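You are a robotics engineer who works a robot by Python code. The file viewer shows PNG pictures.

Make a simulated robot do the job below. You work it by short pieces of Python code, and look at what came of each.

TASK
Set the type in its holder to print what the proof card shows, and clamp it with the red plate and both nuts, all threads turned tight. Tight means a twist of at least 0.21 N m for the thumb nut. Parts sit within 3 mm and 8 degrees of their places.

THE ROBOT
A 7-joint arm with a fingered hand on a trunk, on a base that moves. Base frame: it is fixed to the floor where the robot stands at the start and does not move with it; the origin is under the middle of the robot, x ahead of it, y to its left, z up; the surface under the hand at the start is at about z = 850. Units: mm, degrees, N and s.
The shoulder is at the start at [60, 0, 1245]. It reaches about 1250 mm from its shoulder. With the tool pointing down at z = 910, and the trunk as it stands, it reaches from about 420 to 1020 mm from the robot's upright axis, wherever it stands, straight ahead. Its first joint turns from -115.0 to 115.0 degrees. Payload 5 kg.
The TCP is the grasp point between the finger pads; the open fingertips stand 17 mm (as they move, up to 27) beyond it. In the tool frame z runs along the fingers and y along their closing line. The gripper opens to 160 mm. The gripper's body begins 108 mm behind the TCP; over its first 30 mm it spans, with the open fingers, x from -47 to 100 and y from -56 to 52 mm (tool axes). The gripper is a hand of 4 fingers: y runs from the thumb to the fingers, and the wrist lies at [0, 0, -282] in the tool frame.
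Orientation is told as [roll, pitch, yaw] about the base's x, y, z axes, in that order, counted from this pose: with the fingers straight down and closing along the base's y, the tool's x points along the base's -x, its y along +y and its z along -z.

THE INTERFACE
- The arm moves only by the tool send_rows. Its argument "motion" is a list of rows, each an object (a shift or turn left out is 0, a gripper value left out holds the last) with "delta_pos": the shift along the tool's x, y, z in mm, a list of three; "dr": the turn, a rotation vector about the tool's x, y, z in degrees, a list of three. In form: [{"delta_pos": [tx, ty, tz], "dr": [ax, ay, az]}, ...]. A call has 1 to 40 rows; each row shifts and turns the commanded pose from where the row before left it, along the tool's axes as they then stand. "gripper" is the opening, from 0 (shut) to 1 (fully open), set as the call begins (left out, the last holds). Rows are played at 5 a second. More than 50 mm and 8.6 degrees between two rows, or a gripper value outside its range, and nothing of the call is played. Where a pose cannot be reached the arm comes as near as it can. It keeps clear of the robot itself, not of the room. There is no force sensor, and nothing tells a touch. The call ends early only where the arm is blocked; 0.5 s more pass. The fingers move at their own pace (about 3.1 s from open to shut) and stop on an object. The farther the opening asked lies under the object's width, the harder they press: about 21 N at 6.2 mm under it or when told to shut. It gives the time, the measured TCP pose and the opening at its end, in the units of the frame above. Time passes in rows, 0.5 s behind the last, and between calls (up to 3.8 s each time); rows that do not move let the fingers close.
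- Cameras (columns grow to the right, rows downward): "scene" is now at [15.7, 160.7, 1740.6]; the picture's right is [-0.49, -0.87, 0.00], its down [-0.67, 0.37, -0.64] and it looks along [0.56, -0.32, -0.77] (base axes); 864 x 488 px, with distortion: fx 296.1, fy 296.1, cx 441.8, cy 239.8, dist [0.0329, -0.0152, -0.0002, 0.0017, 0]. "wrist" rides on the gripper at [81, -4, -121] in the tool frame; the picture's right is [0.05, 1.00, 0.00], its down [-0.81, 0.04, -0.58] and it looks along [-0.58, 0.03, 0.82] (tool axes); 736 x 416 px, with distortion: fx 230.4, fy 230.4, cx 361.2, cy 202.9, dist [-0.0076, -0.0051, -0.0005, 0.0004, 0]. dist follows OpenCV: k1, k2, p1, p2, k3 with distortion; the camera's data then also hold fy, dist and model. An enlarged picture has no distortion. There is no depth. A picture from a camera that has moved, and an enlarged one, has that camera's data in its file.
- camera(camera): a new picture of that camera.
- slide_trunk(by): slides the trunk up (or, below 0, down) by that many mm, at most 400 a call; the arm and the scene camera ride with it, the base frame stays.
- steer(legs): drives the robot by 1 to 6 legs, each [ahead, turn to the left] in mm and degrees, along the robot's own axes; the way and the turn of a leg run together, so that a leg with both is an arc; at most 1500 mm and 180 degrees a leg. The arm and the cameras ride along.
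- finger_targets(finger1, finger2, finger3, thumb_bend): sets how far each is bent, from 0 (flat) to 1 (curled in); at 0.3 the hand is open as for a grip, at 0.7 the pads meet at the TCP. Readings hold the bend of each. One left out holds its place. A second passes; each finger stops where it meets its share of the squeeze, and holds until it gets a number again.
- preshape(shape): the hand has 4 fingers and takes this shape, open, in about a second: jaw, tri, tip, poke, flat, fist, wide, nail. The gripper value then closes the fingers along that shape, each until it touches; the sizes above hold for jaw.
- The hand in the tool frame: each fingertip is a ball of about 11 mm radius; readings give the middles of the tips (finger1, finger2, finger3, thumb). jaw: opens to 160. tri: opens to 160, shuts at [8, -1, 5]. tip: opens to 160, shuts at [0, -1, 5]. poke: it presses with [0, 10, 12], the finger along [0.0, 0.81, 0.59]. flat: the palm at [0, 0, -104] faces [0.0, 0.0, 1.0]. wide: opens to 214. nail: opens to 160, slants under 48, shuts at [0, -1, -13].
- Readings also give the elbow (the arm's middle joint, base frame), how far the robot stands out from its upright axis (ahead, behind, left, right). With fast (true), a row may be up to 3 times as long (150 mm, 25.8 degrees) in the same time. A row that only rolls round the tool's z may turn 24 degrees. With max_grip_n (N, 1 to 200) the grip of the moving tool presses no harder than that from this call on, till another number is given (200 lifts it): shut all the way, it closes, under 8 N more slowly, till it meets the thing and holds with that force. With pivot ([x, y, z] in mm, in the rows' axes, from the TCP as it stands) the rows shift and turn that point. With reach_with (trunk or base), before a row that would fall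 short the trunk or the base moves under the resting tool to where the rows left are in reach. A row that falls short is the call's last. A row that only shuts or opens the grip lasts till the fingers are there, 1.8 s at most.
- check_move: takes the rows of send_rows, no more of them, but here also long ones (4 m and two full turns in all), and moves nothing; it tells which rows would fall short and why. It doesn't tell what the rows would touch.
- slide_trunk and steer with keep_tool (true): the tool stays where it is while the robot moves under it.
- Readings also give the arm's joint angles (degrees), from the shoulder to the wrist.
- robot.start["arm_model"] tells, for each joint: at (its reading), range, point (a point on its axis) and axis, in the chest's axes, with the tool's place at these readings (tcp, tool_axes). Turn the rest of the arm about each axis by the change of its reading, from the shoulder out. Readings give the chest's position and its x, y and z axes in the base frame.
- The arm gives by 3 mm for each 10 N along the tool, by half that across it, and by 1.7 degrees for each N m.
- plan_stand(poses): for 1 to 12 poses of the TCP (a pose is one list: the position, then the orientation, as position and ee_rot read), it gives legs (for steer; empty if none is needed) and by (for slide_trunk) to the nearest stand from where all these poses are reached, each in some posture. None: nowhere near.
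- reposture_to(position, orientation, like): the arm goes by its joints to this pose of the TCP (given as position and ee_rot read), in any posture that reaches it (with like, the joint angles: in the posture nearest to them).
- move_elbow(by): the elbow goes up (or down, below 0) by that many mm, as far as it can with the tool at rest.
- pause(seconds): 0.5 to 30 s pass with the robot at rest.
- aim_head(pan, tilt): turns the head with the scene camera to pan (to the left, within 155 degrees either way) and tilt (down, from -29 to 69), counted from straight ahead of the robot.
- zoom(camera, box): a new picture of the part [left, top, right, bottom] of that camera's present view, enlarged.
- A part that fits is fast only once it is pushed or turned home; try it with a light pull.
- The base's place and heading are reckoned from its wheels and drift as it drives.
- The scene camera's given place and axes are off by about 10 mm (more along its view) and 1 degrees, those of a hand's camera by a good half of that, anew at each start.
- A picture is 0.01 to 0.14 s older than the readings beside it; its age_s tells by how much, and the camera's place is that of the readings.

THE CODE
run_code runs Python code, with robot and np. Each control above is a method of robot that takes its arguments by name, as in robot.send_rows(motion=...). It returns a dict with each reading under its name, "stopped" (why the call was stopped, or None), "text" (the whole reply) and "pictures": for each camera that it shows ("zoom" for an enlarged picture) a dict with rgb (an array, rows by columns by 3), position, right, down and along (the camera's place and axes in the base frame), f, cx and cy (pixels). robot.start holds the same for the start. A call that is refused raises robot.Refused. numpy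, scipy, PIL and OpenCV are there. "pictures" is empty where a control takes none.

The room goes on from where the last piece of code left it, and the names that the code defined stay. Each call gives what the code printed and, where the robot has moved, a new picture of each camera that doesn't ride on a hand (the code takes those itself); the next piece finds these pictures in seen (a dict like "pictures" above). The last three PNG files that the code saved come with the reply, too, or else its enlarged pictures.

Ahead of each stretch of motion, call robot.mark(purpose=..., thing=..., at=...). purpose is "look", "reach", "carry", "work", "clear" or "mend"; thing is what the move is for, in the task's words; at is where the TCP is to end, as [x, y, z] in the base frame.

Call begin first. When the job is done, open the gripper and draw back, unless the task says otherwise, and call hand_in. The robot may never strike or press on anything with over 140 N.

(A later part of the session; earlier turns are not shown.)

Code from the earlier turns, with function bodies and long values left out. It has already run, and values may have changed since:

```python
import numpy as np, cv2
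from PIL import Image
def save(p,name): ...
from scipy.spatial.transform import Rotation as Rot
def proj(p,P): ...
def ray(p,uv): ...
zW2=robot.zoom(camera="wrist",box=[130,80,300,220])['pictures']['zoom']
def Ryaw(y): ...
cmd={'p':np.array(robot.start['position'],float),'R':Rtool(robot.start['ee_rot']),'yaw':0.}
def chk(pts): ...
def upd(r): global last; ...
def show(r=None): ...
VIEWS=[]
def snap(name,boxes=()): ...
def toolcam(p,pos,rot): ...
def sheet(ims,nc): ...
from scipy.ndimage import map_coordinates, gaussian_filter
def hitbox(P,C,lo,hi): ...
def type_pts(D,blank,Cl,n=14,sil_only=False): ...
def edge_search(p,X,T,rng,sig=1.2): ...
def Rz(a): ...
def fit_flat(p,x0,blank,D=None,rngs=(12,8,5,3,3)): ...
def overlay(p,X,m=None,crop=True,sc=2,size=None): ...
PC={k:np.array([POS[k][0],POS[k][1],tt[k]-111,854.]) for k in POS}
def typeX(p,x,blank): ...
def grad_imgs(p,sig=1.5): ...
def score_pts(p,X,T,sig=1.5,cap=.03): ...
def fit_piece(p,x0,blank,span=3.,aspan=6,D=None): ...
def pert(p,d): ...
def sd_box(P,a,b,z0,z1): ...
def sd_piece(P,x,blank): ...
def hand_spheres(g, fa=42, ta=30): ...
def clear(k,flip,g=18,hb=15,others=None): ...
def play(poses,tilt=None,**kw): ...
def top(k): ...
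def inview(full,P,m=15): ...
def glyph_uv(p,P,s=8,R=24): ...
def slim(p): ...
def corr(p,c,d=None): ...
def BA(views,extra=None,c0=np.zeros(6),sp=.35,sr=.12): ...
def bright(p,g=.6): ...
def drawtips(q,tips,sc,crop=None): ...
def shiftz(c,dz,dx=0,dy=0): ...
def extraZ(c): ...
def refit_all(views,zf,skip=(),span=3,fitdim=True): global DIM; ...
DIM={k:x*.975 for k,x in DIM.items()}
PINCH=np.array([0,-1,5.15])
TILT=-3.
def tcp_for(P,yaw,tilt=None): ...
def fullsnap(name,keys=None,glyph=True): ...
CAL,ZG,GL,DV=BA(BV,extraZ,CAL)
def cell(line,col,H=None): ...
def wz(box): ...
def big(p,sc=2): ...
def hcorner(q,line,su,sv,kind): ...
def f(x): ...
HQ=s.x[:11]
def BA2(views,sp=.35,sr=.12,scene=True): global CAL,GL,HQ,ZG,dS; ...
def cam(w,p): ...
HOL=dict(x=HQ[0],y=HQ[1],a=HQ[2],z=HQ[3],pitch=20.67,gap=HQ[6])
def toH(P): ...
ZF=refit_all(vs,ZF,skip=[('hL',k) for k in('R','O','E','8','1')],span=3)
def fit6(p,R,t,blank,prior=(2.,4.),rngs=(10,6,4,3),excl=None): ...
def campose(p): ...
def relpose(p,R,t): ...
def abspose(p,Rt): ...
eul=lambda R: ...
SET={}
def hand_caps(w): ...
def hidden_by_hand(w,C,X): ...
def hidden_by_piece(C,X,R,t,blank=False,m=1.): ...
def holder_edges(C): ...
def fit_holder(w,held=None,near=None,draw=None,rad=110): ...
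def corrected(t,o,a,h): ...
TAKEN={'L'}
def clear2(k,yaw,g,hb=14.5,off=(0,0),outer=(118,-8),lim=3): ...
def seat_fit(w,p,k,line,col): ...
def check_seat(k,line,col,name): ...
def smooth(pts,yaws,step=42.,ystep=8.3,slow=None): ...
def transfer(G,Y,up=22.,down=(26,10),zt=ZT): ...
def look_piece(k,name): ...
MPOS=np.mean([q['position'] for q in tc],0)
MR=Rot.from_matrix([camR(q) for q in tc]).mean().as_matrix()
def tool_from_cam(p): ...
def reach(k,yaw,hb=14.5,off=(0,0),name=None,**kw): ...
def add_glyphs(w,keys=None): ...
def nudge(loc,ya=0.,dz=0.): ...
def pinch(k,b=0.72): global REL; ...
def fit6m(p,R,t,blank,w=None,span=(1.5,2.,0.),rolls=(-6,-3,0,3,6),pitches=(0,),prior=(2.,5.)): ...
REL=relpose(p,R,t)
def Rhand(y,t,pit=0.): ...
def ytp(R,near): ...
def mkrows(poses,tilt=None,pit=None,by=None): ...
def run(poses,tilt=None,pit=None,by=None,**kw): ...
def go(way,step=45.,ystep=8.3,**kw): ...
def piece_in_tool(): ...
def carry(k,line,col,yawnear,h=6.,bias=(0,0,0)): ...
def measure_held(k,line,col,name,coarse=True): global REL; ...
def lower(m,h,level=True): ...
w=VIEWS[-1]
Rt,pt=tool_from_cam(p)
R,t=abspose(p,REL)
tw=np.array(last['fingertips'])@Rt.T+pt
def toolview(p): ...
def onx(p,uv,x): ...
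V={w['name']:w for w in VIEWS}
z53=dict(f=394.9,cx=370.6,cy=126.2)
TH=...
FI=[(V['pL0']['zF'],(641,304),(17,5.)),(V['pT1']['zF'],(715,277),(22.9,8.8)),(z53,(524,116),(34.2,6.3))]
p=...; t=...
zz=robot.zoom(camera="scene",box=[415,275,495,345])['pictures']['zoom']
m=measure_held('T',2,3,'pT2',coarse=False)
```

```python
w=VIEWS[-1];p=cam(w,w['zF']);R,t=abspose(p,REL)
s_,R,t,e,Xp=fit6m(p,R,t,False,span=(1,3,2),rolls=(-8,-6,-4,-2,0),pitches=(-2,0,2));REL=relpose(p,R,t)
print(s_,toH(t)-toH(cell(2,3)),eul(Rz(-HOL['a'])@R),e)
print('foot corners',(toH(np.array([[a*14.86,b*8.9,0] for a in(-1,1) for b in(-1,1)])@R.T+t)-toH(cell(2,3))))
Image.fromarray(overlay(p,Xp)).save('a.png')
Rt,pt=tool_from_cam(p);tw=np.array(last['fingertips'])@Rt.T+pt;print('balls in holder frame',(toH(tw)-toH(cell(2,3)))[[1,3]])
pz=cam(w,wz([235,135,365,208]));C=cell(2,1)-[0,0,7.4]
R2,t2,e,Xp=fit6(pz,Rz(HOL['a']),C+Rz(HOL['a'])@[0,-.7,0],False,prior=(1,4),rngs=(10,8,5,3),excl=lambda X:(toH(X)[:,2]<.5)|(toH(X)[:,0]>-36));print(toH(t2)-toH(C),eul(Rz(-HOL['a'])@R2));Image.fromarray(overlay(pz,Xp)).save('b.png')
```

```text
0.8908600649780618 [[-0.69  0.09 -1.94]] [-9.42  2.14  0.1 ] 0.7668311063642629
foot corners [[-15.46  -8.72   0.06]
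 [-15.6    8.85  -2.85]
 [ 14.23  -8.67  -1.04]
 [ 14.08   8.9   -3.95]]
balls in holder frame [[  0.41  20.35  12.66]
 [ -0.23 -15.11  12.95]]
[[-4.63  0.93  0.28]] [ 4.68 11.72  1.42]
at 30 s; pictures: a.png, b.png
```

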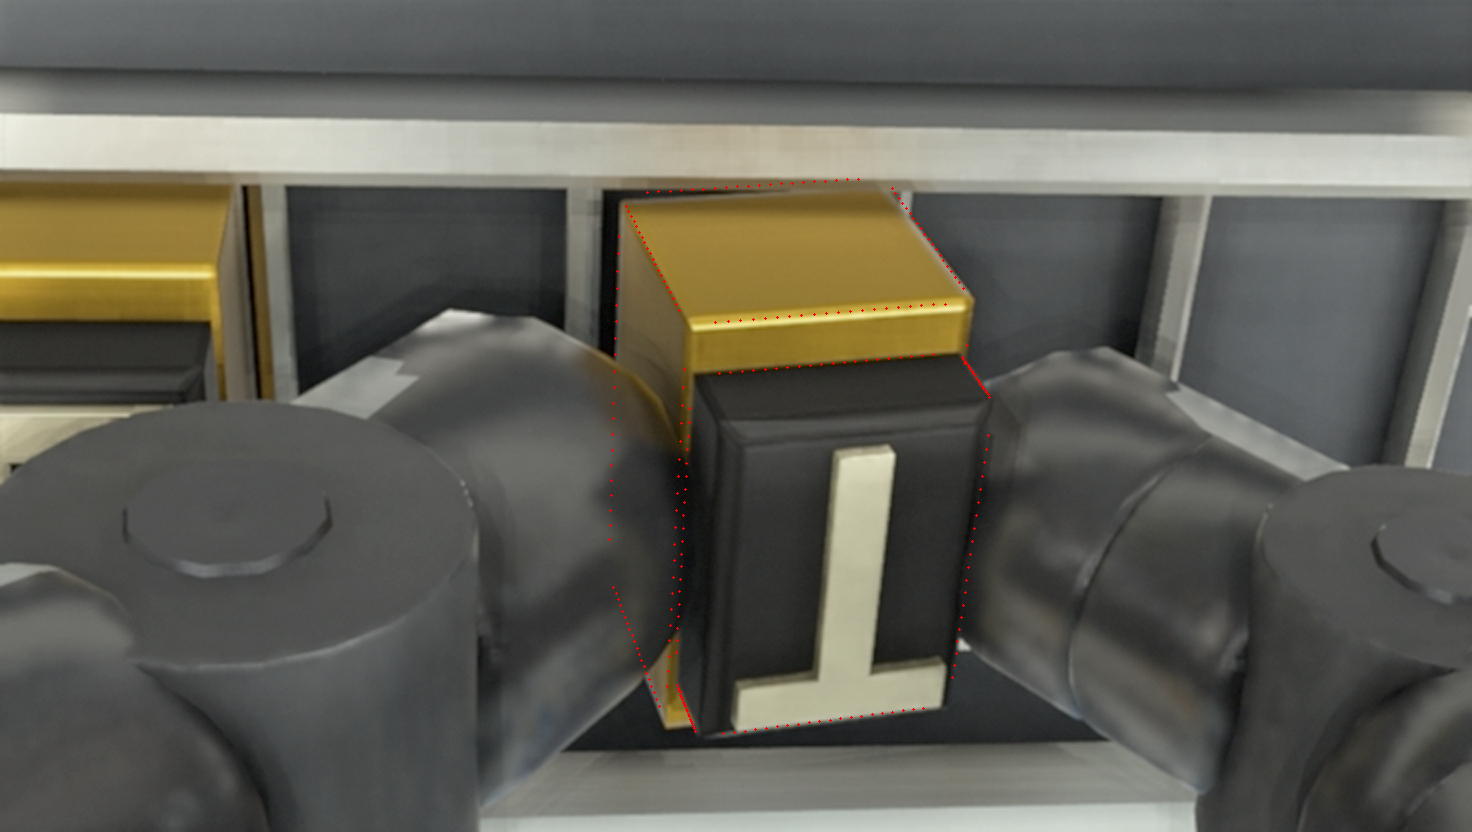

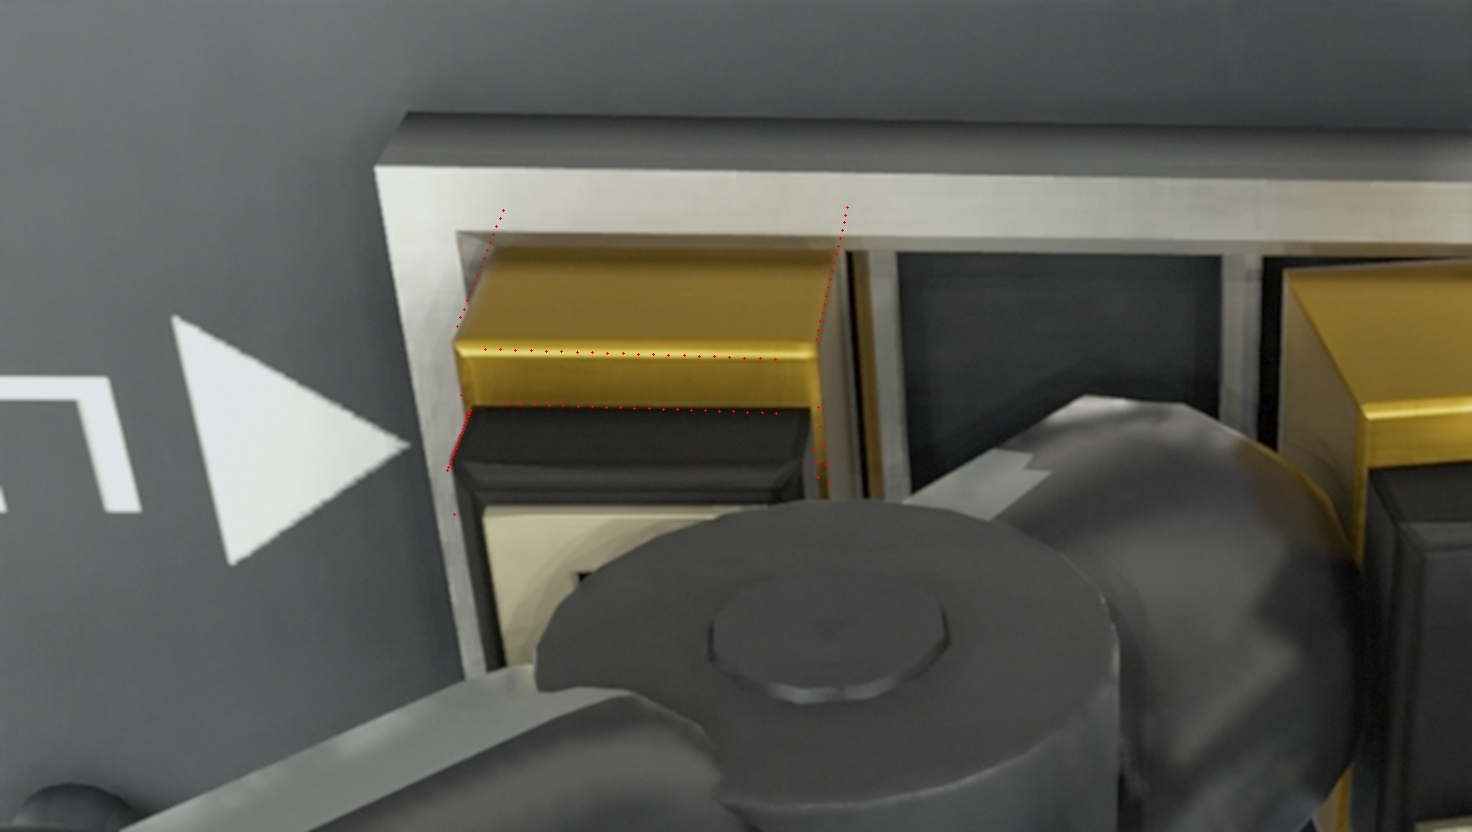

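```python
robot.mark(purpose="clear",thing="type T",at=(cmd['p']+[0,0,35]).tolist())
r=upd(robot.finger_targets(finger1=0,finger3=0,finger2=0.61,thumb_bend=0.68)); show(); print(r['fingertips'],r['bend'])
check_seat('T',2,3,'sT'); SET[(2,3)]='T'; TAKEN.add('T')
save(VIEWS[-1]['full'],'a.png')
```

```text
t 31.1 pos [367.0, -132.9, 892.0] rot [6.6, 0.7, -20.5] w 131.3 stopped None | cmd [ 365.53 -133.83  889.94] -20.54
[[30.6, 125.8, -17.1], [0.2, 26.9, 8.2], [-29.8, 126.0, -15.5], [-0.7, -14.8, 3.1]] [0.0, 0.61, 0.0, 0.68]
sT seat du dv dz yaw [0.08 1.43 2.82 0.07] score 0.58 e 1.2 | d [ 0.58  0.6  -0.87 -0.08 -0.12 -0.09] 189
at 31 s; pictures: scene, s.png, a.png
```

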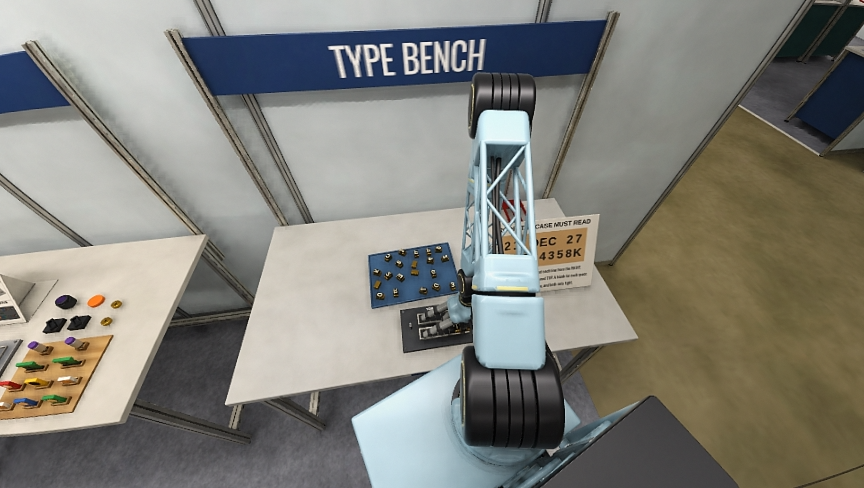

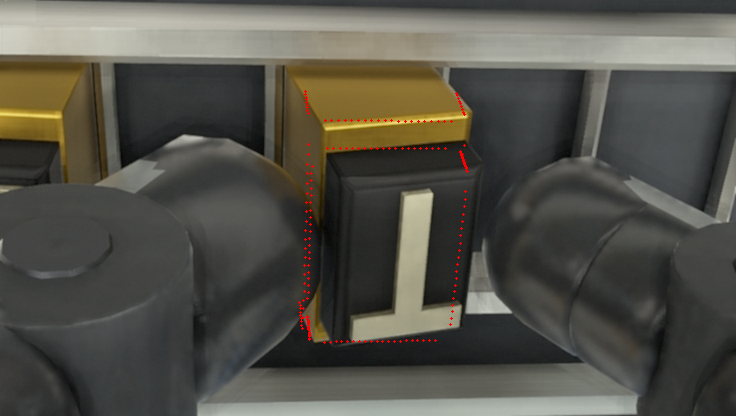

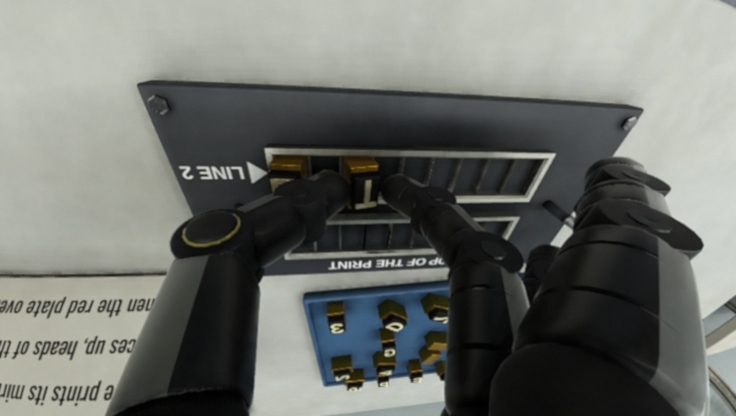

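```python
def lean_fit(w,k,line,col,rolls=(-14,-11,-8,-5,-2,0),pitches=(-3,0,3)):
    p=cam(w,w['zF']);C=cell(line,col)-[0,0,7.4];Rh=Rz(HOL['a']);best=[]
    for ro in rolls:
        for pi in pitches:
            R=Rh@Rot.from_euler('xy',[ro,pi],degrees=True).as_matrix()
            P,T,vis=type_pts(DIM,k[0]=='b',R.T@(p['position']-C),n=10);vis&=P[:,2]>8;P=P[vis]@R.T+C;T=T[vis]@R.T
            G=np.array([[a,b,z] for a in(-1,-.5,0,.5,1) for b in np.arange(-2,2.1,.5) for z in np.arange(-.5,6,.5)])
            s=score_pts(p,(P[None]+(G@Rh.T)[:,None]).reshape(-1,3),np.tile(T,(len(G),1)),1.5).reshape(len(G),-1).mean(1);i=s.argmax();best.append((s[i],R,C+Rh@G[i]))
    s,R,t=max(best,key=lambda b:b[0]);Rk,tk=R,t
    R,t,e,Xp=fit6(p,R,t,k[0]=='b',prior=(.7,1.5),rngs=(4,3),excl=lambda X:((X-tk)@Rk)[:,2]<8)
    print(round(s,2),toH(t)-toH(C),eul(Rh.T@R),e);print('foot',toH(np.array([[a*14.86,b*8.9,0] for a in(-1,1) for b in(-1,1)])@R.T+t)-toH(C))
    Rt,pt=tool_from_cam(p);tw=w['tips']@Rt.T+pt;print('balls, piece frame',((tw-t)@R)[[1,3]],'cell frame',(toH(tw)-toH(C))[[1,3]])
    Image.fromarray(overlay(p,Xp)).save('a.png');return R,t
R,t=lean_fit(VIEWS[-1],'T',2,3)
```

```text
0.93 [[ 0.11 -0.32  1.71]] [-10.31   1.34   0.53] 0.578776377775497
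foot [[-14.62  -9.22   3.65]
 [-14.86   8.29   0.46]
 [ 15.09  -8.94   2.95]
 [ 14.85   8.57  -0.23]]
balls, piece frame [[ -0.2   21.71  23.18]
 [  0.29 -19.7   16.06]] cell frame [[  0.12  25.18  20.62]
 [  1.01 -16.82  21.02]]
at 31 s; pictures: a.png
```

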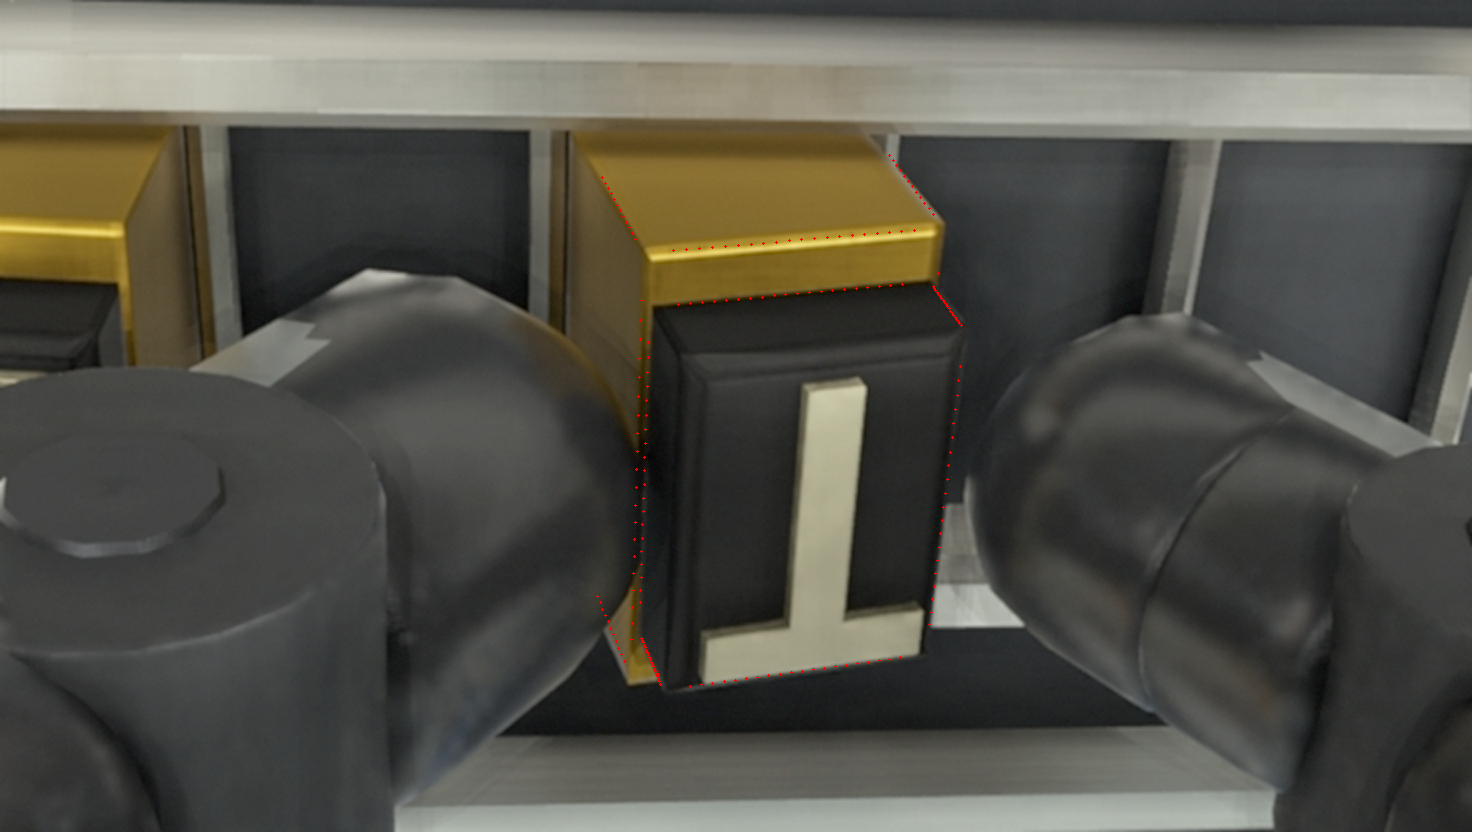

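```python
Rh=Rz(HOL['a']);p0=cmd['p'].copy()
go([(p0+Rh@[0,-3.2,3],cmd['yaw']),(p0+Rh@[0,-4.2,10],cmd['yaw']),(p0+Rh@[0,-4.2,26],cmd['yaw'])]);show()
x=check_seat('T',2,3,'sT2');a=VIEWS[-1]['im'];x=check_seat('L',2,1,'sL2');Image.fromarray(np.hstack([a,VIEWS[-1]['im']])).save('s.png')
def clear2(k,yaw,g,hb=14.5,off=(0,0),outer=(110,-3),lim=3,tilt=None):
    tilt=TILT if tilt is None else tilt
    x=PC[k];o_=Rz(x[2])@[off[0],off[1],0];G=tcp_for([x[0]+o_[0],x[1]+o_[1],ZF+hb],yaw,tilt);R=Rhand(yaw,tilt);out=[];t=np.linspace(0,30,11)[:,None]
    fa=np.radians(45-(g-7)*.42);ta=np.radians(24-(g-7)*.4)
    S={'finger':(np.array([0,g+10,6.3])+t*[0,np.sin(fa),-np.cos(fa)],11),'thumb':(np.array([0,-g-12,3.8])+t*[0,-np.sin(ta),-np.cos(ta)],11.),
       'outer':(np.concatenate([np.array([s*30,outer[0],outer[1]])+t*[0,-.55,-.83] for s in(-1,1)]+[np.array([[s*30,124,-14]]) for s in(-1,1)]),11)}
    for n,(P,r_) in S.items():
        Pw=P@R.T+G
        for o in PC:
            if o==k or o in TAKEN: continue
            d=sd_piece(Pw,PC[o],o[0]=='b').min()-r_
            if d<lim: out.append((n,o,round(float(d),1)))
    return out
h=PC['5'][2]
for hb,ti in((15.5,-3),(17,-3),(17,-5)): print(hb,ti,clear2('5',h,13.5,hb,tilt=ti),clear2('5',h+180,13.5,hb,tilt=ti))
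```

```text
t 32.2 pos [364.1, -138.1, 916.2] rot [6.7, 0.7, -20.6] w 133.1 stopped None | cmd [ 364.05 -137.76  915.94] -20.54
sT2 seat du dv dz yaw [ 2.01  0.7  -3.19  0.39] score 0.97 e 0.55 | d [ 0.64  0.81 -0.69 -0.09 -0.18 -0.09] 179
sL2 seat du dv dz yaw [1.23 0.97 1.93 1.85] score 0.51 e 0.66 | d [ 0.62  0.48 -0.44  0.02 -0.16 -0.06] 120
15.5 -3 [('outer', 'G', -4.4)] []
17 -3 [('outer', 'G', -3.1)] []
17 -5 [('outer', 'G', 0.6)] []
at 32 s; pictures: scene, s.png
```

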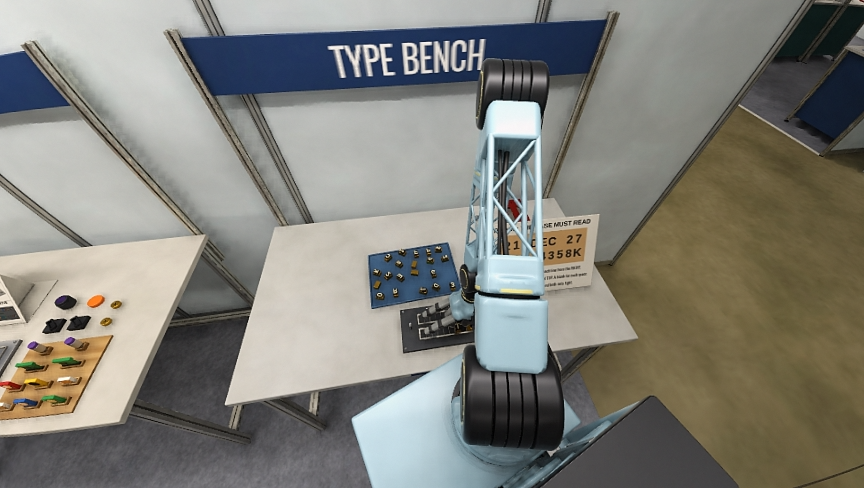

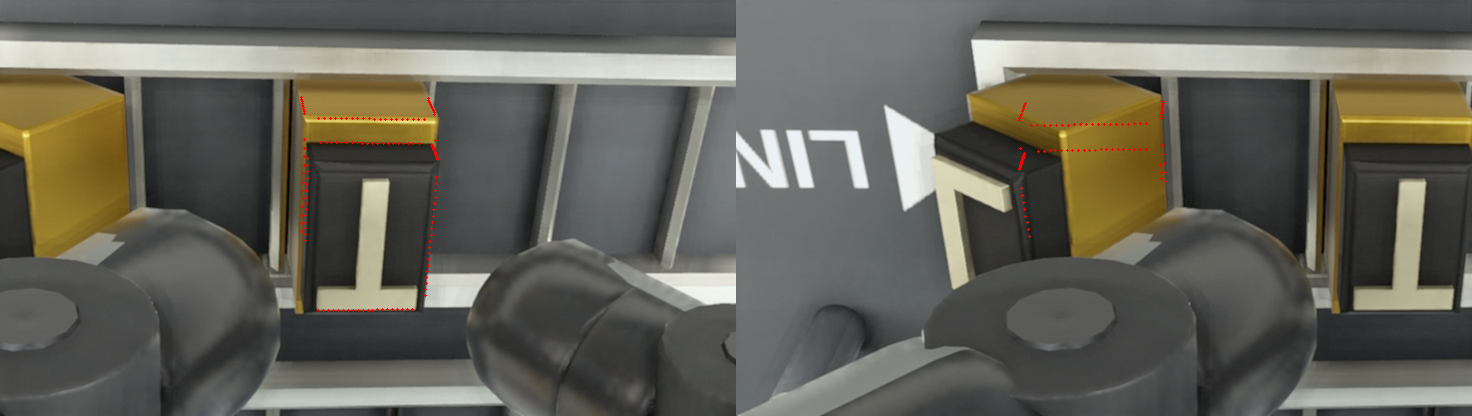

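```python
w=VIEWS[-1];SET.pop((2,1))
print(fit_holder(w,None,cell(2,3),'h.png'))
p=cam(w,w['zF']);C=cell(2,1)-[0,0,7.4];Rh=Rz(HOL['a']);best=[]
for ro in np.arange(30,62,3):
    R=Rh@Rot.from_euler('x',ro,degrees=True).as_matrix()
    P,T,vis=type_pts(DIM,False,R.T@(p['position']-C),n=14);vis&=P[:,0]<0;P=P[vis]@R.T+C;T=T[vis]@R.T
    G=np.array([[a,b,z] for a in(-.5,0,.5) for b in np.arange(-6,8,.5) for z in np.arange(3,12,.5)])
    s=score_pts(p,(P[None]+(G@Rh.T)[:,None]).reshape(-1,3),np.tile(T,(len(G),1)),1.5).reshape(len(G),-1).mean(1);i=s.argmax();best.append((s[i],R,C+Rh@G[i]))
s,R,t=max(best,key=lambda b:b[0]);Rk,tk=R,t
R,t,e,Xp=fit6(p,R,t,False,prior=(.7,1.5),rngs=(4,3),excl=lambda X:(((X-tk)@Rk)[:,0]>2)|(toH(X)[:,2]<-2))
print(round(s,2),toH(t)-toH(C),eul(Rh.T@R),e);print('corners',toH(np.array([[a*14.86,b*8.9,z] for z in (0,17.15) for a in(-1,1) for b in(-1,1)])@R.T+t)-toH(C))
LR,Lt=R,t
Image.fromarray(overlay(p,Xp)).save('a.png')
zz=robot.zoom(camera="scene",box=[425,285,495,340])['pictures']['zoom'];Image.fromarray(bright(zz)).save('b.png')
```

```text
(array([ 0.61,  0.65, -0.58, -0.05, -0.17, -0.07]), 161, np.float64(0.23560448241099935))
0.91 [[0.47 2.48 4.66]] [42.16 -0.06  0.35] 0.3562512723296512
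corners [[-14.35  -4.21  -1.33]
 [-14.44   8.99  10.62]
 [ 15.37  -4.03  -1.3 ]
 [ 15.28   9.17  10.65]
 [-14.29 -15.72  11.39]
 [-14.38  -2.53  23.33]
 [ 15.43 -15.54  11.42]
 [ 15.34  -2.34  23.36]]
at 32 s; pictures: h.png, a.png, b.png
```

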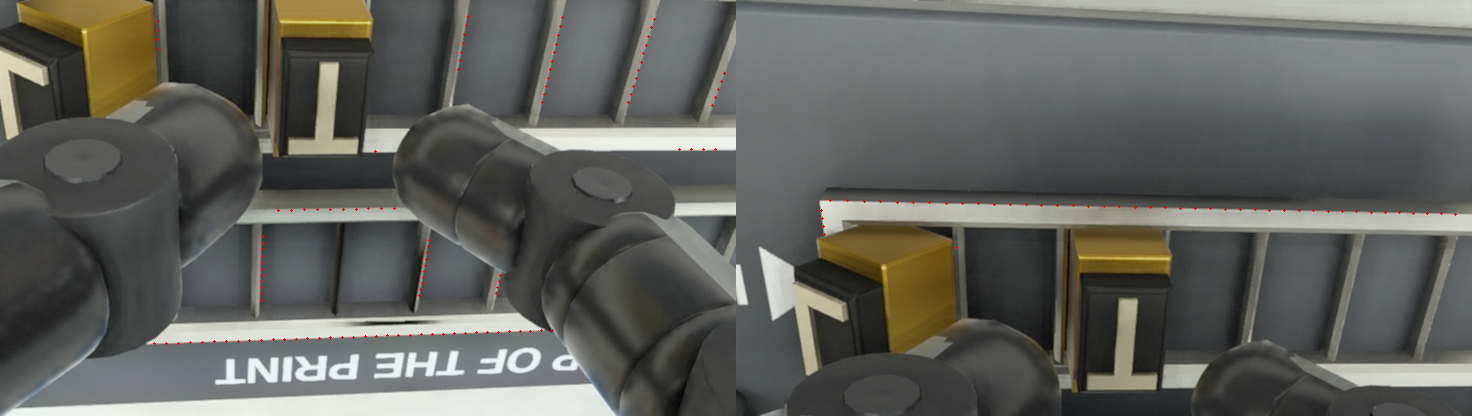

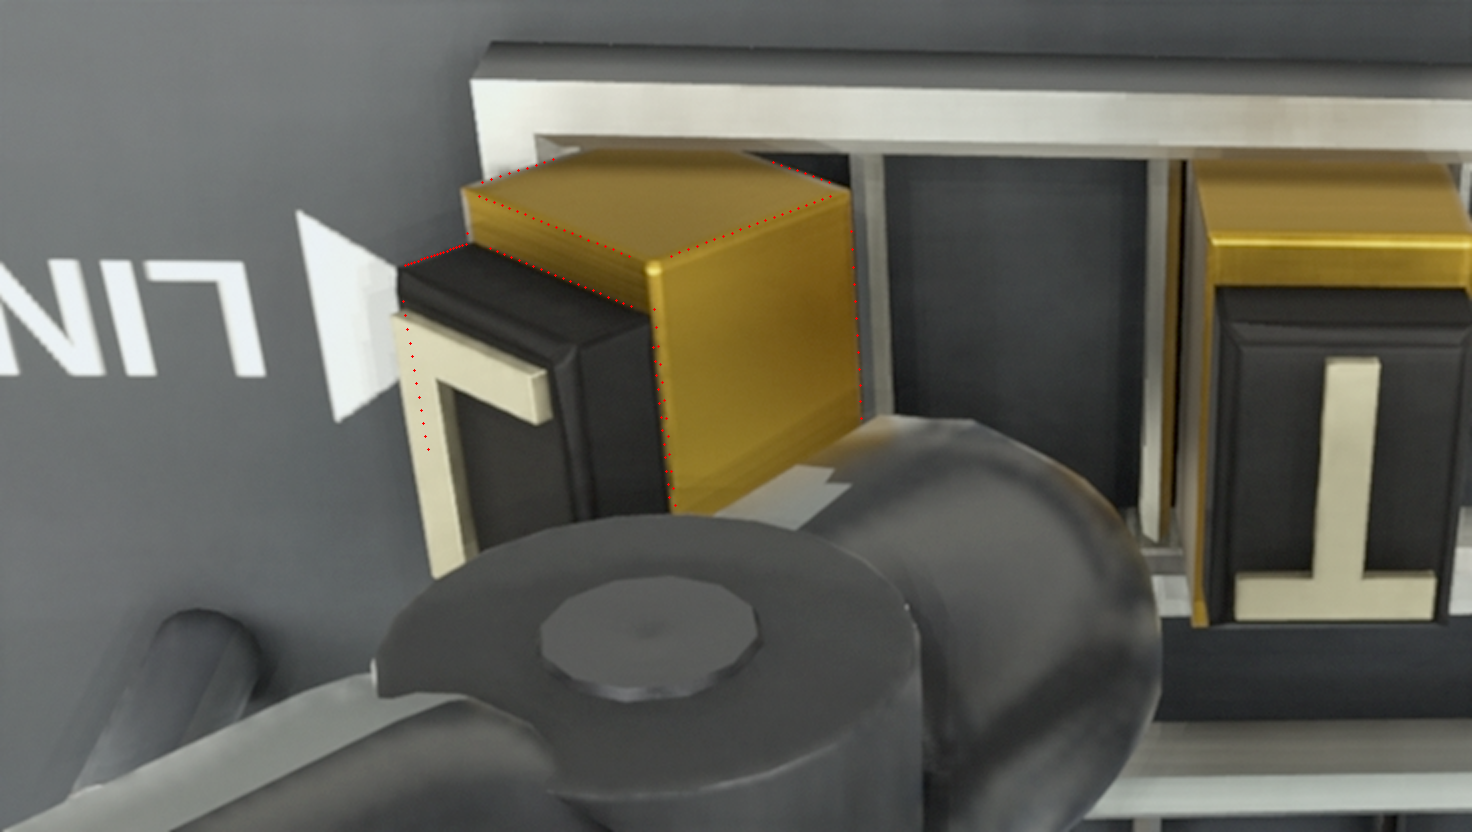

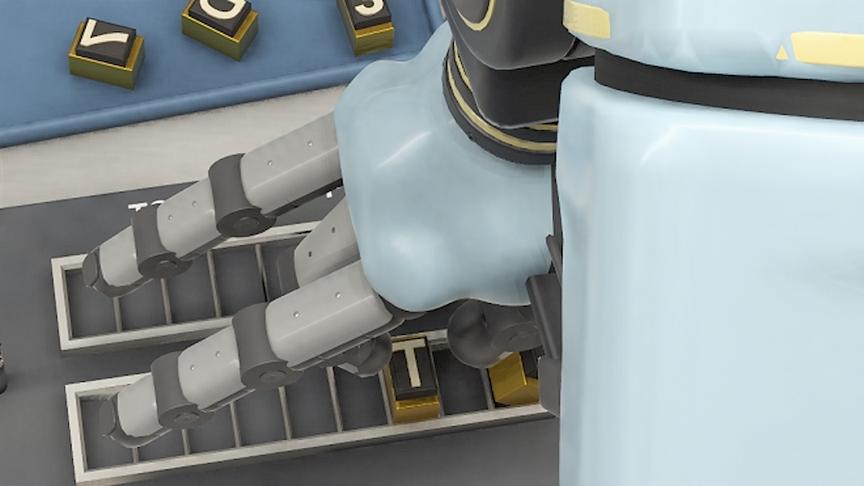

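```python
Rh=Rz(HOL['a'])
PL=Lt+[0,0,1.3]+LR@[0,3.5,14.]; print(toH(PL)-toH(cell(2,1)-[0,0,7.4]))
Rg=Ryaw(HOL['a']-90)@Rot.from_euler('YX',[24,-3],degrees=True).as_matrix();Y,ti,pi=ytp(Rg,-110);print(Y,ti,pi)
G=PL-Rg@PINCH
robot.mark(purpose="mend",thing="type L",at=G.tolist())
p0=cmd['p'].copy();H=G+[0,0,22];n=14
poses=[(p0+(H-p0)*s+[0,0,14*np.sin(np.pi*s)],cmd['yaw']+(Y-cmd['yaw'])*s) for s in np.arange(1,n+1)/n]
run(poses,ti,pi,by=(3,n),gripper=38/160);show();print(last['shape'],last['fingertips'])
w=snap('mL');w['zF']=wz([270,110,450,212]);print(fit_holder(w,(LR,Lt),cell(2,1),'h.png'));save(w['full'],'b.png')
p=cam(w,w['zF']);s_,R,t,e,Xp=fit6m(p,LR,Lt+[0,0,1.3],False,span=(1,1.5,1),rolls=(-2,0,2));print(s_,toH(t)-toH(cell(2,1)-[0,0,7.4]),eul(Rh.T@R));Image.fromarray(overlay(p,Xp)).save('a.png')
```

```text
[[ 0.5  -4.32 18.69]]
-111.76868470152908 -2.7404290192329532 24.029209968534516
t 35.6 pos [355.0, -177.5, 911.7] rot [3.0, 24.0, -110.3] w 37.0 stopped None | cmd [ 352.36 -175.5   911.57] -111.77
tip [[30.2, 124.3, -14.6], [-0.1, 30.4, 6.9], [-30.4, 125.3, -15.6], [-0.8, -32.2, 3.8]]
(array([ 0.69,  0.99,  0.11,  0.15, -0.19, -0.01]), 179, np.float64(1.2387608763152629))
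0.9372939081592186 [[0.35 2.4  5.95]] [41.65 -0.33  0.03]
at 36 s; pictures: scene, h.png, b.png, a.png
```

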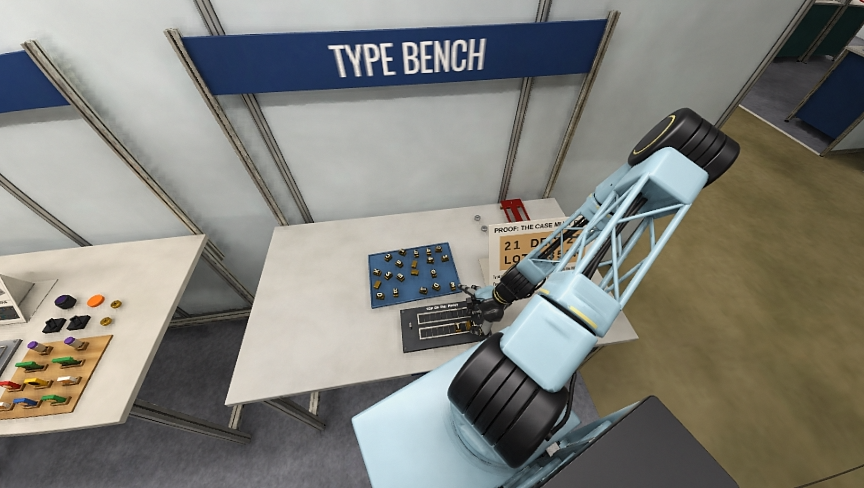

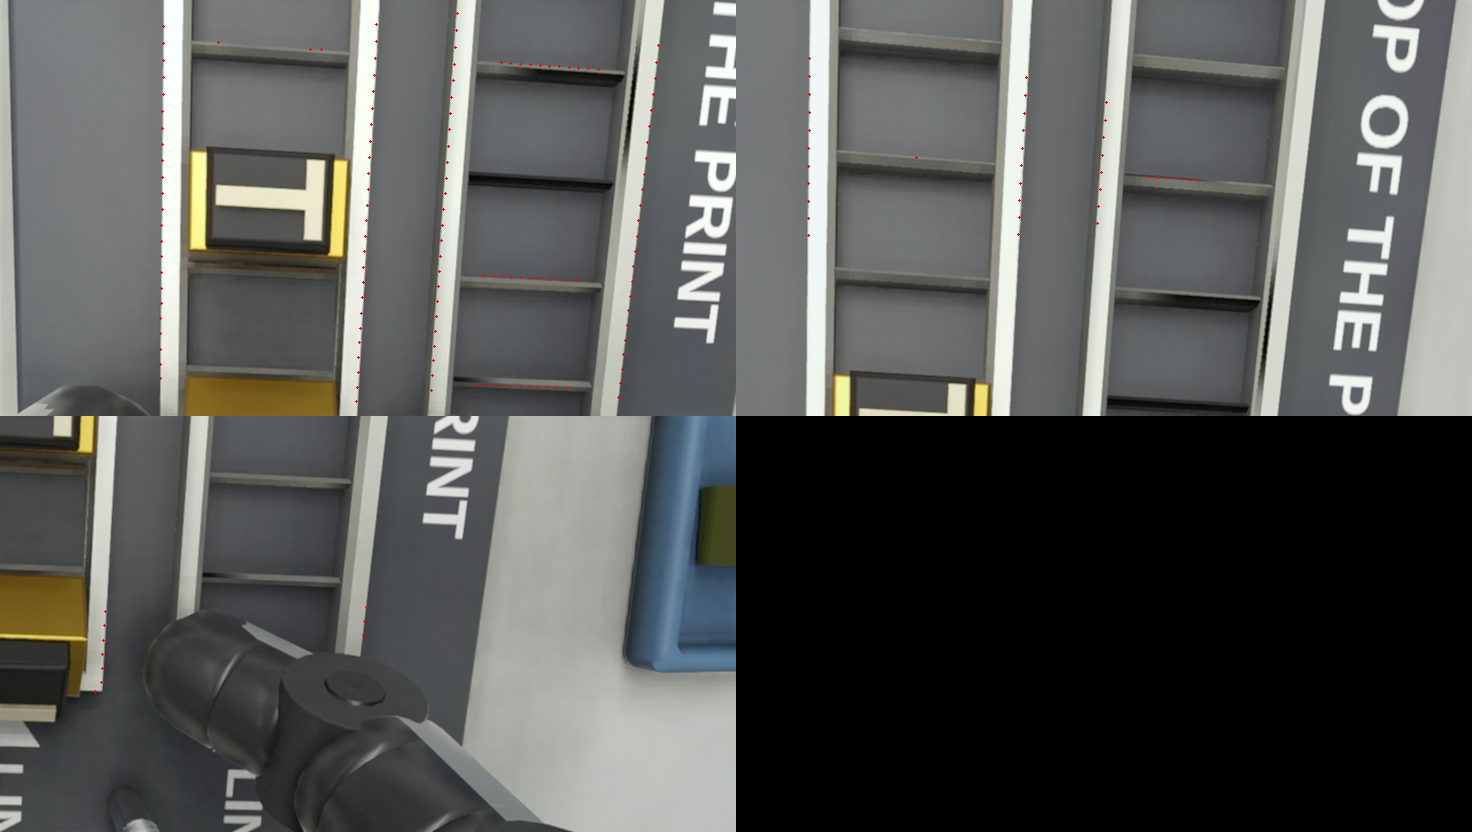

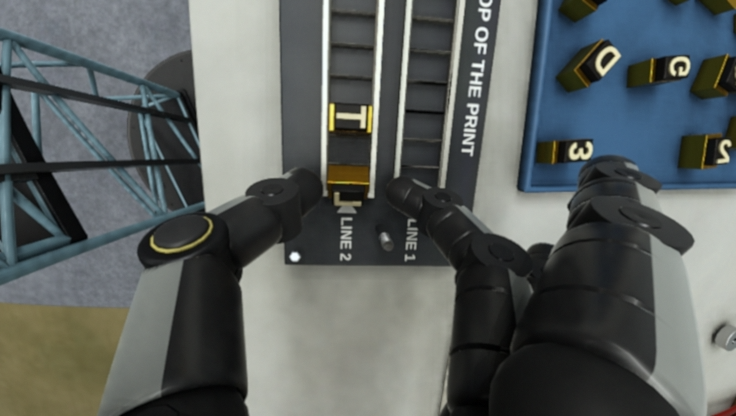

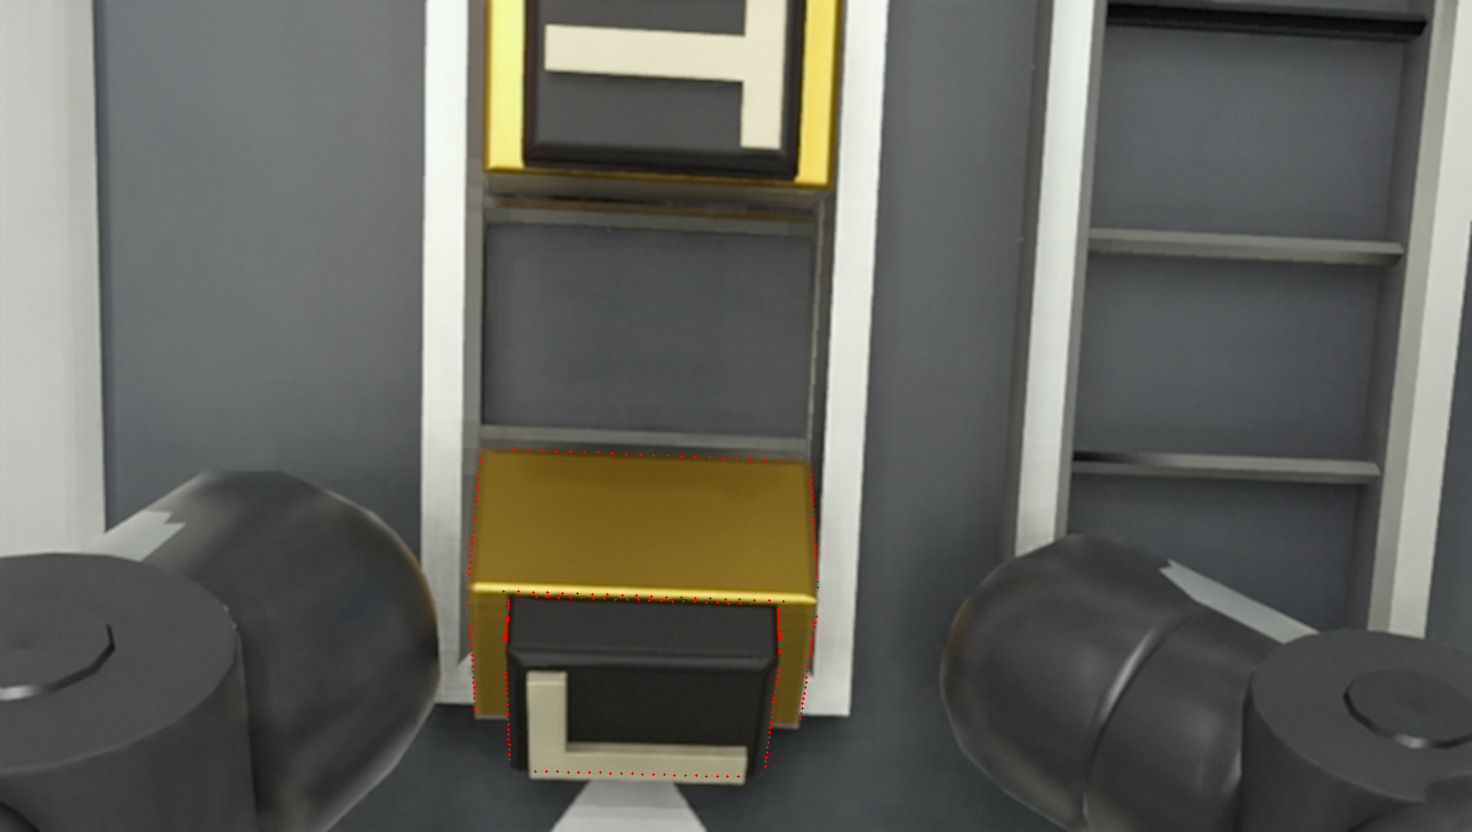

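```python
def holder_obs(w,rng=3):
    fc=cam(w,w['full']);C=fc['position'];X,T,N=holder_edges(C)
    ok=~hidden_by_hand(w,C,X)&((X-C)@fc['along']>60)
    X,T,N=X[ok],T[ok],N[ok];out=[];used=np.zeros(len(X),bool)
    for p in w['tiles']:
        q=cam(w,p);u=proj(q,X);i=~used&(u[:,0]>12)&(u[:,0]<724)&(u[:,1]>12)&(u[:,1]<404);used|=i
        if not i.any(): continue
        u=u[i];t=proj(q,X[i]+T[i]*.3)-u;t/=np.linalg.norm(t,axis=1)[:,None];nn=np.c_[-t[:,1],t[:,0]]
        sc=((proj(q,X[i]+N[i]*.3)-u)*nn).sum(1)/.3;nn*=np.sign(sc)[:,None]
        s=np.arange(-rng-1,rng+1.01,.25);Q=u[:,None]+nn[:,None]*s[None,:,None];pr=map_coordinates(p['_l'],[Q[...,1],Q[...,0]],order=3)
        g=pr[:,:-4]-pr[:,4:];ss=s[2:-2];j=g.argmax(1);k=np.arange(len(j));good=(j>0)&(j<len(ss)-1)&(g[k,j]>.018)
        H=toH(X[i]);Nl=N[i]@Rz(HOL['a'])
        for a,b,c in zip(H[good],Nl[good],(ss[j]/abs(sc))[good]): out.append((('u',round(a[0],1)) if abs(b[0])>.5 else ('v',round(a[1])),c))
    from collections import defaultdict
    D=defaultdict(list)
    for k,c in out: D[k].append(c)
    print(w['name'],w['d'],{k[0]+str(k[1]):(round(float(np.median(x)),2),len(x)) for k,x in sorted(D.items()) if len(x)>3})
for w in VIEWS:
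    if 'tiles' in w: holder_obs(w,5)
```

```text
pL0 [ 0.18  0.12 -0.81 -0.03 -0.02 -0.1 ] {'u-48.4': (0.1, 59), 'u-7.8': (0.27, 32), 'u7.8': (0.37, 26), 'u48.4': (-0.09, 30), 'v-97': (0.2, 25), 'v-71': (-0.58, 12), 'v-51': (-0.44, 15), 'v-30': (-0.29, 11), 'v-9': (-0.17, 11), 'v11': (0.0, 11), 'v31': (0.06, 13), 'v51': (0.18, 13), 'v52': (0.15, 7), 'v97': (-0.08, 11)}
pL1 [-0.96  0.36  1.08 -0.06 -0.03 -0.03] {'u-48.4': (0.0, 42), 'u-7.8': (0.38, 18), 'u7.8': (0.14, 24), 'u48.4': (0.26, 27), 'v-97': (0.11, 31), 'v-71': (-0.45, 16), 'v-51': (-0.29, 17), 'v-30': (-0.13, 10), 'v-9': (0.05, 11), 'v10': (0.11, 11), 'v31': (0.3, 11)}
pL2 [-0.46  0.87  0.82 -0.06 -0.04  0.07] {'u-48.4': (0.0, 43), 'u-7.8': (0.38, 18), 'u7.8': (0.07, 17), 'u48.4': (0.34, 27), 'v-97': (0.16, 29), 'v-71': (-0.45, 11), 'v-51': (-0.29, 15), 'v-30': (-0.14, 7), 'v-9': (0.05, 11), 'v10': (0.16, 11)}
sL [-0.51  0.85  0.69 -0.03 -0.02  0.  ] {'u-48.4': (0.0, 39), 'u-7.8': (0.4, 12), 'u7.8': (0.07, 22), 'u48.4': (0.35, 30), 'v-97': (0.16, 32), 'v-71': (-0.49, 16), 'v-51': (-0.29, 13), 'v-30': (-0.15, 6), 'v-9': (0.05, 11), 'v10': (0.16, 11)}
sL [-0.51  0.85  0.69 -0.03 -0.02  0.  ] {'u-48.4': (0.0, 39), 'u-7.8': (0.4, 12), 'u7.8': (0.07, 22), 'u48.4': (0.35, 30), 'v-97': (0.16, 32), 'v-71': (-0.49, 16), 'v-51': (-0.29, 13), 'v-30': (-0.17, 6), 'v-9': (0.05, 11), 'v10': (0.16, 11)}
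pT [ 0.49  0.95  0.01 -0.1  -0.17 -0.04] {'u-48.4': (0.0, 64), 'u-7.8': (0.26, 19), 'u7.8': (0.28, 16), 'u48.4': (0.0, 40), 'v-97': (0.0, 16), 'v-73': (-0.23, 4), 'v-51': (-0.3, 14), 'v-9': (-0.06, 16), 'v11': (-0.05, 12), 'v32': (0.06, 11), 'v51': (0.06, 8), 'v97': (-0.17, 26)}
pT1 [ 0.49  0.96  0.01 -0.1  -0.17 -0.04] {'u-48.4': (0.0, 64), 'u-7.8': (0.26, 19), 'u7.8': (0.28, 16), 'u48.4': (0.0, 40), 'v-97': (0.0, 16), 'v-73': (-0.23, 4), 'v-51': (-0.31, 14), 'v-9': (-0.06, 16), 'v11': (-0.05, 12), 'v32': (0.06, 11), 'v51': (0.06, 8), 'v97': (-0.19, 26)}
pT2 [ 0.45  0.04 -1.04 -0.15 -0.07 -0.08] {'u-48.4': (0.0, 64), 'u-7.8': (0.2, 18), 'u7.8': (0.27, 20), 'u48.4': (0.0, 38), 'v-97': (0.0, 15), 'v-73': (0.6, 6), 'v-51': (-0.28, 11), 'v-9': (-0.06, 14), 'v11': (0.05, 13), 'v31': (0.0, 11), 'v51': (0.06, 8), 'v97': (-0.33, 26)}
sT [ 0.58  0.6  -0.87 -0.08 -0.12 -0.09] {'u-48.4': (0.0, 64), 'u-7.8': (0.26, 16), 'u7.8': (0.27, 19), 'u48.4': (0.0, 41), 'v-97': (0.0, 13), 'v-73': (-0.21, 7), 'v-51': (-0.33, 12), 'v-30': (-0.78, 5), 'v-9': (-0.06, 13), 'v11': (-0.05, 14), 'v31': (0.0, 9), 'v51': (0.09, 8), 'v97': (-0.2, 26)}
sT2 [ 0.64  0.81 -0.69 -0.09 -0.18 -0.09] {'u-48.4': (0.0, 55), 'u-7.8': (0.28, 22), 'u7.8': (0.28, 10), 'u48.4': (0.0, 36), 'v-97': (0.0, 5), 'v-73': (-0.3, 5), 'v-51': (-0.31, 19), 'v-30': (0.21, 7), 'v-9': (-0.07, 17), 'v11': (0.0, 15), 'v32': (0.06, 11), 'v51': (0.06, 8), 'v72': (0.14, 11)}
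sL2 [ 0.61  0.65 -0.58 -0.05 -0.17 -0.07] {'u-48.4': (0.0, 42), 'u-7.8': (0.32, 11), 'u7.8': (0.28, 10), 'u48.4': (0.0, 36), 'v-97': (0.09, 5), 'v-73': (-0.25, 5), 'v-51': (-0.37, 19), 'v-30': (0.17, 7), 'v-9': (-0.07, 17), 'v11': (0.0, 15), 'v32': (0.06, 11), 'v51': (0.13, 4)}
mL [ 0.69  0.99  0.11  0.15 -0.19 -0.01] {'u-48.4': (0.0, 36), 'u-7.8': (0.26, 44), 'u7.8': (0.3, 38), 'u48.4': (0.05, 42), 'v-73': (-0.36, 22), 'v-51': (-0.25, 18), 'v-30': (0.28, 11), 'v-9': (0.05, 15), 'v11': (-0.18, 11), 'v32': (0.42, 19)}
at 36 s; pictures: none, as the robot has not moved
```

```python
HQ[5]=20.43;HQ[6]=HOL['gap']=55.88
import inspect
_he=holder_edges
def holder_edges(C):
    X,T,N=_he(C);i=toH(X)[:,2]<-3;X[i]-=N[i]*.2;return X,T,N
w=VIEWS[-1];print(fit_holder(w,(LR,Lt),cell(2,1)));p=cam(w,w['zF']);s_,LR,Lt,e,Xp=fit6m(p,R,t,False,span=(.5,.5,0),rolls=(0,));print(toH(Lt)-toH(cell(2,1)-[0,0,7.4]))
Rt,pt=tool_from_cam(p);print('actual-cmd',pt-cmd['p'],Rot.from_matrix(Rt@cmd['R'].T).as_rotvec(degrees=True))
PL=Lt+LR@[0,3.5,14.];dlt=PL-(pt+Rt@PINCH);print(dlt@Rh)
G=cmd['p']+dlt
go([(G+[0,0,13],cmd['yaw']),(G+[0,0,5],cmd['yaw']),(G,cmd['yaw'])]);show();print(last['fingertips'])
def look_free(k,name,R,t,near=None):
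    w=snap(name);w['zF']=wz([285,140,435,225])
    if near is not None: print(fit_holder(w,(R,t),near))
    p=cam(w,w['zF']);s_,R,t,e,Xp=fit6m(p,R,t,k[0]=='b',span=(1.5,1.5,0),rolls=(-3,0,3))
    Rt,pt=tool_from_cam(p);tw=w['tips']@Rt.T+pt;print(name,round(s_,2),'balls in piece frame',((tw-t)@R)[[1,3]].ravel())
    Image.fromarray(overlay(p,Xp,sc=1)).save('a.png');w['rel']=relpose(p,R,t);return R,t,tw
LR,Lt,tw=look_free('L','mL2',LR,Lt,cell(2,1));print(toH(Lt)-toH(cell(2,1)-[0,0,7.4]),eul(Rh.T@LR),(toH(tw)-toH(cell(2,1)-[0,0,7.4])))
```

```text
(array([ 0.75,  0.82,  0.13,  0.15, -0.15, -0.01]), 178, np.float64(0.10563108649947354))
[[0.22 2.21 5.91]]
actual-cmd [ 2.98 -1.31  0.7 ] [ 0.17 -0.08  0.28]
[ -3.44   0.01 -22.71]
t 36.6 pos [349.7, -174.7, 890.0] rot [3.0, 24.0, -110.4] w 37.0 stopped None | cmd [ 349.14 -174.28  888.86] -111.77
[[30.2, 124.3, -14.6], [-0.1, 30.4, 6.9], [-30.4, 125.3, -15.6], [-0.8, -32.2, 3.8]]
(array([-0.19,  0.18,  0.43,  0.05,  0.02, -0.  ]), 124, np.float64(0.040345112019785676))
mL2 0.95 balls in piece frame [ 31.01   3.11  14.61 -31.66   2.47  15.4 ]
[[0.28 3.46 7.3 ]] [50.04 -0.33 -0.24] [[123.82  11.32  55.57]
 [ 31.18  -5.87  19.26]
 [124.9  -44.45  31.82]
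 [-31.49  -6.62  18.9 ]]
at 37 s; pictures: scene, a.png
```

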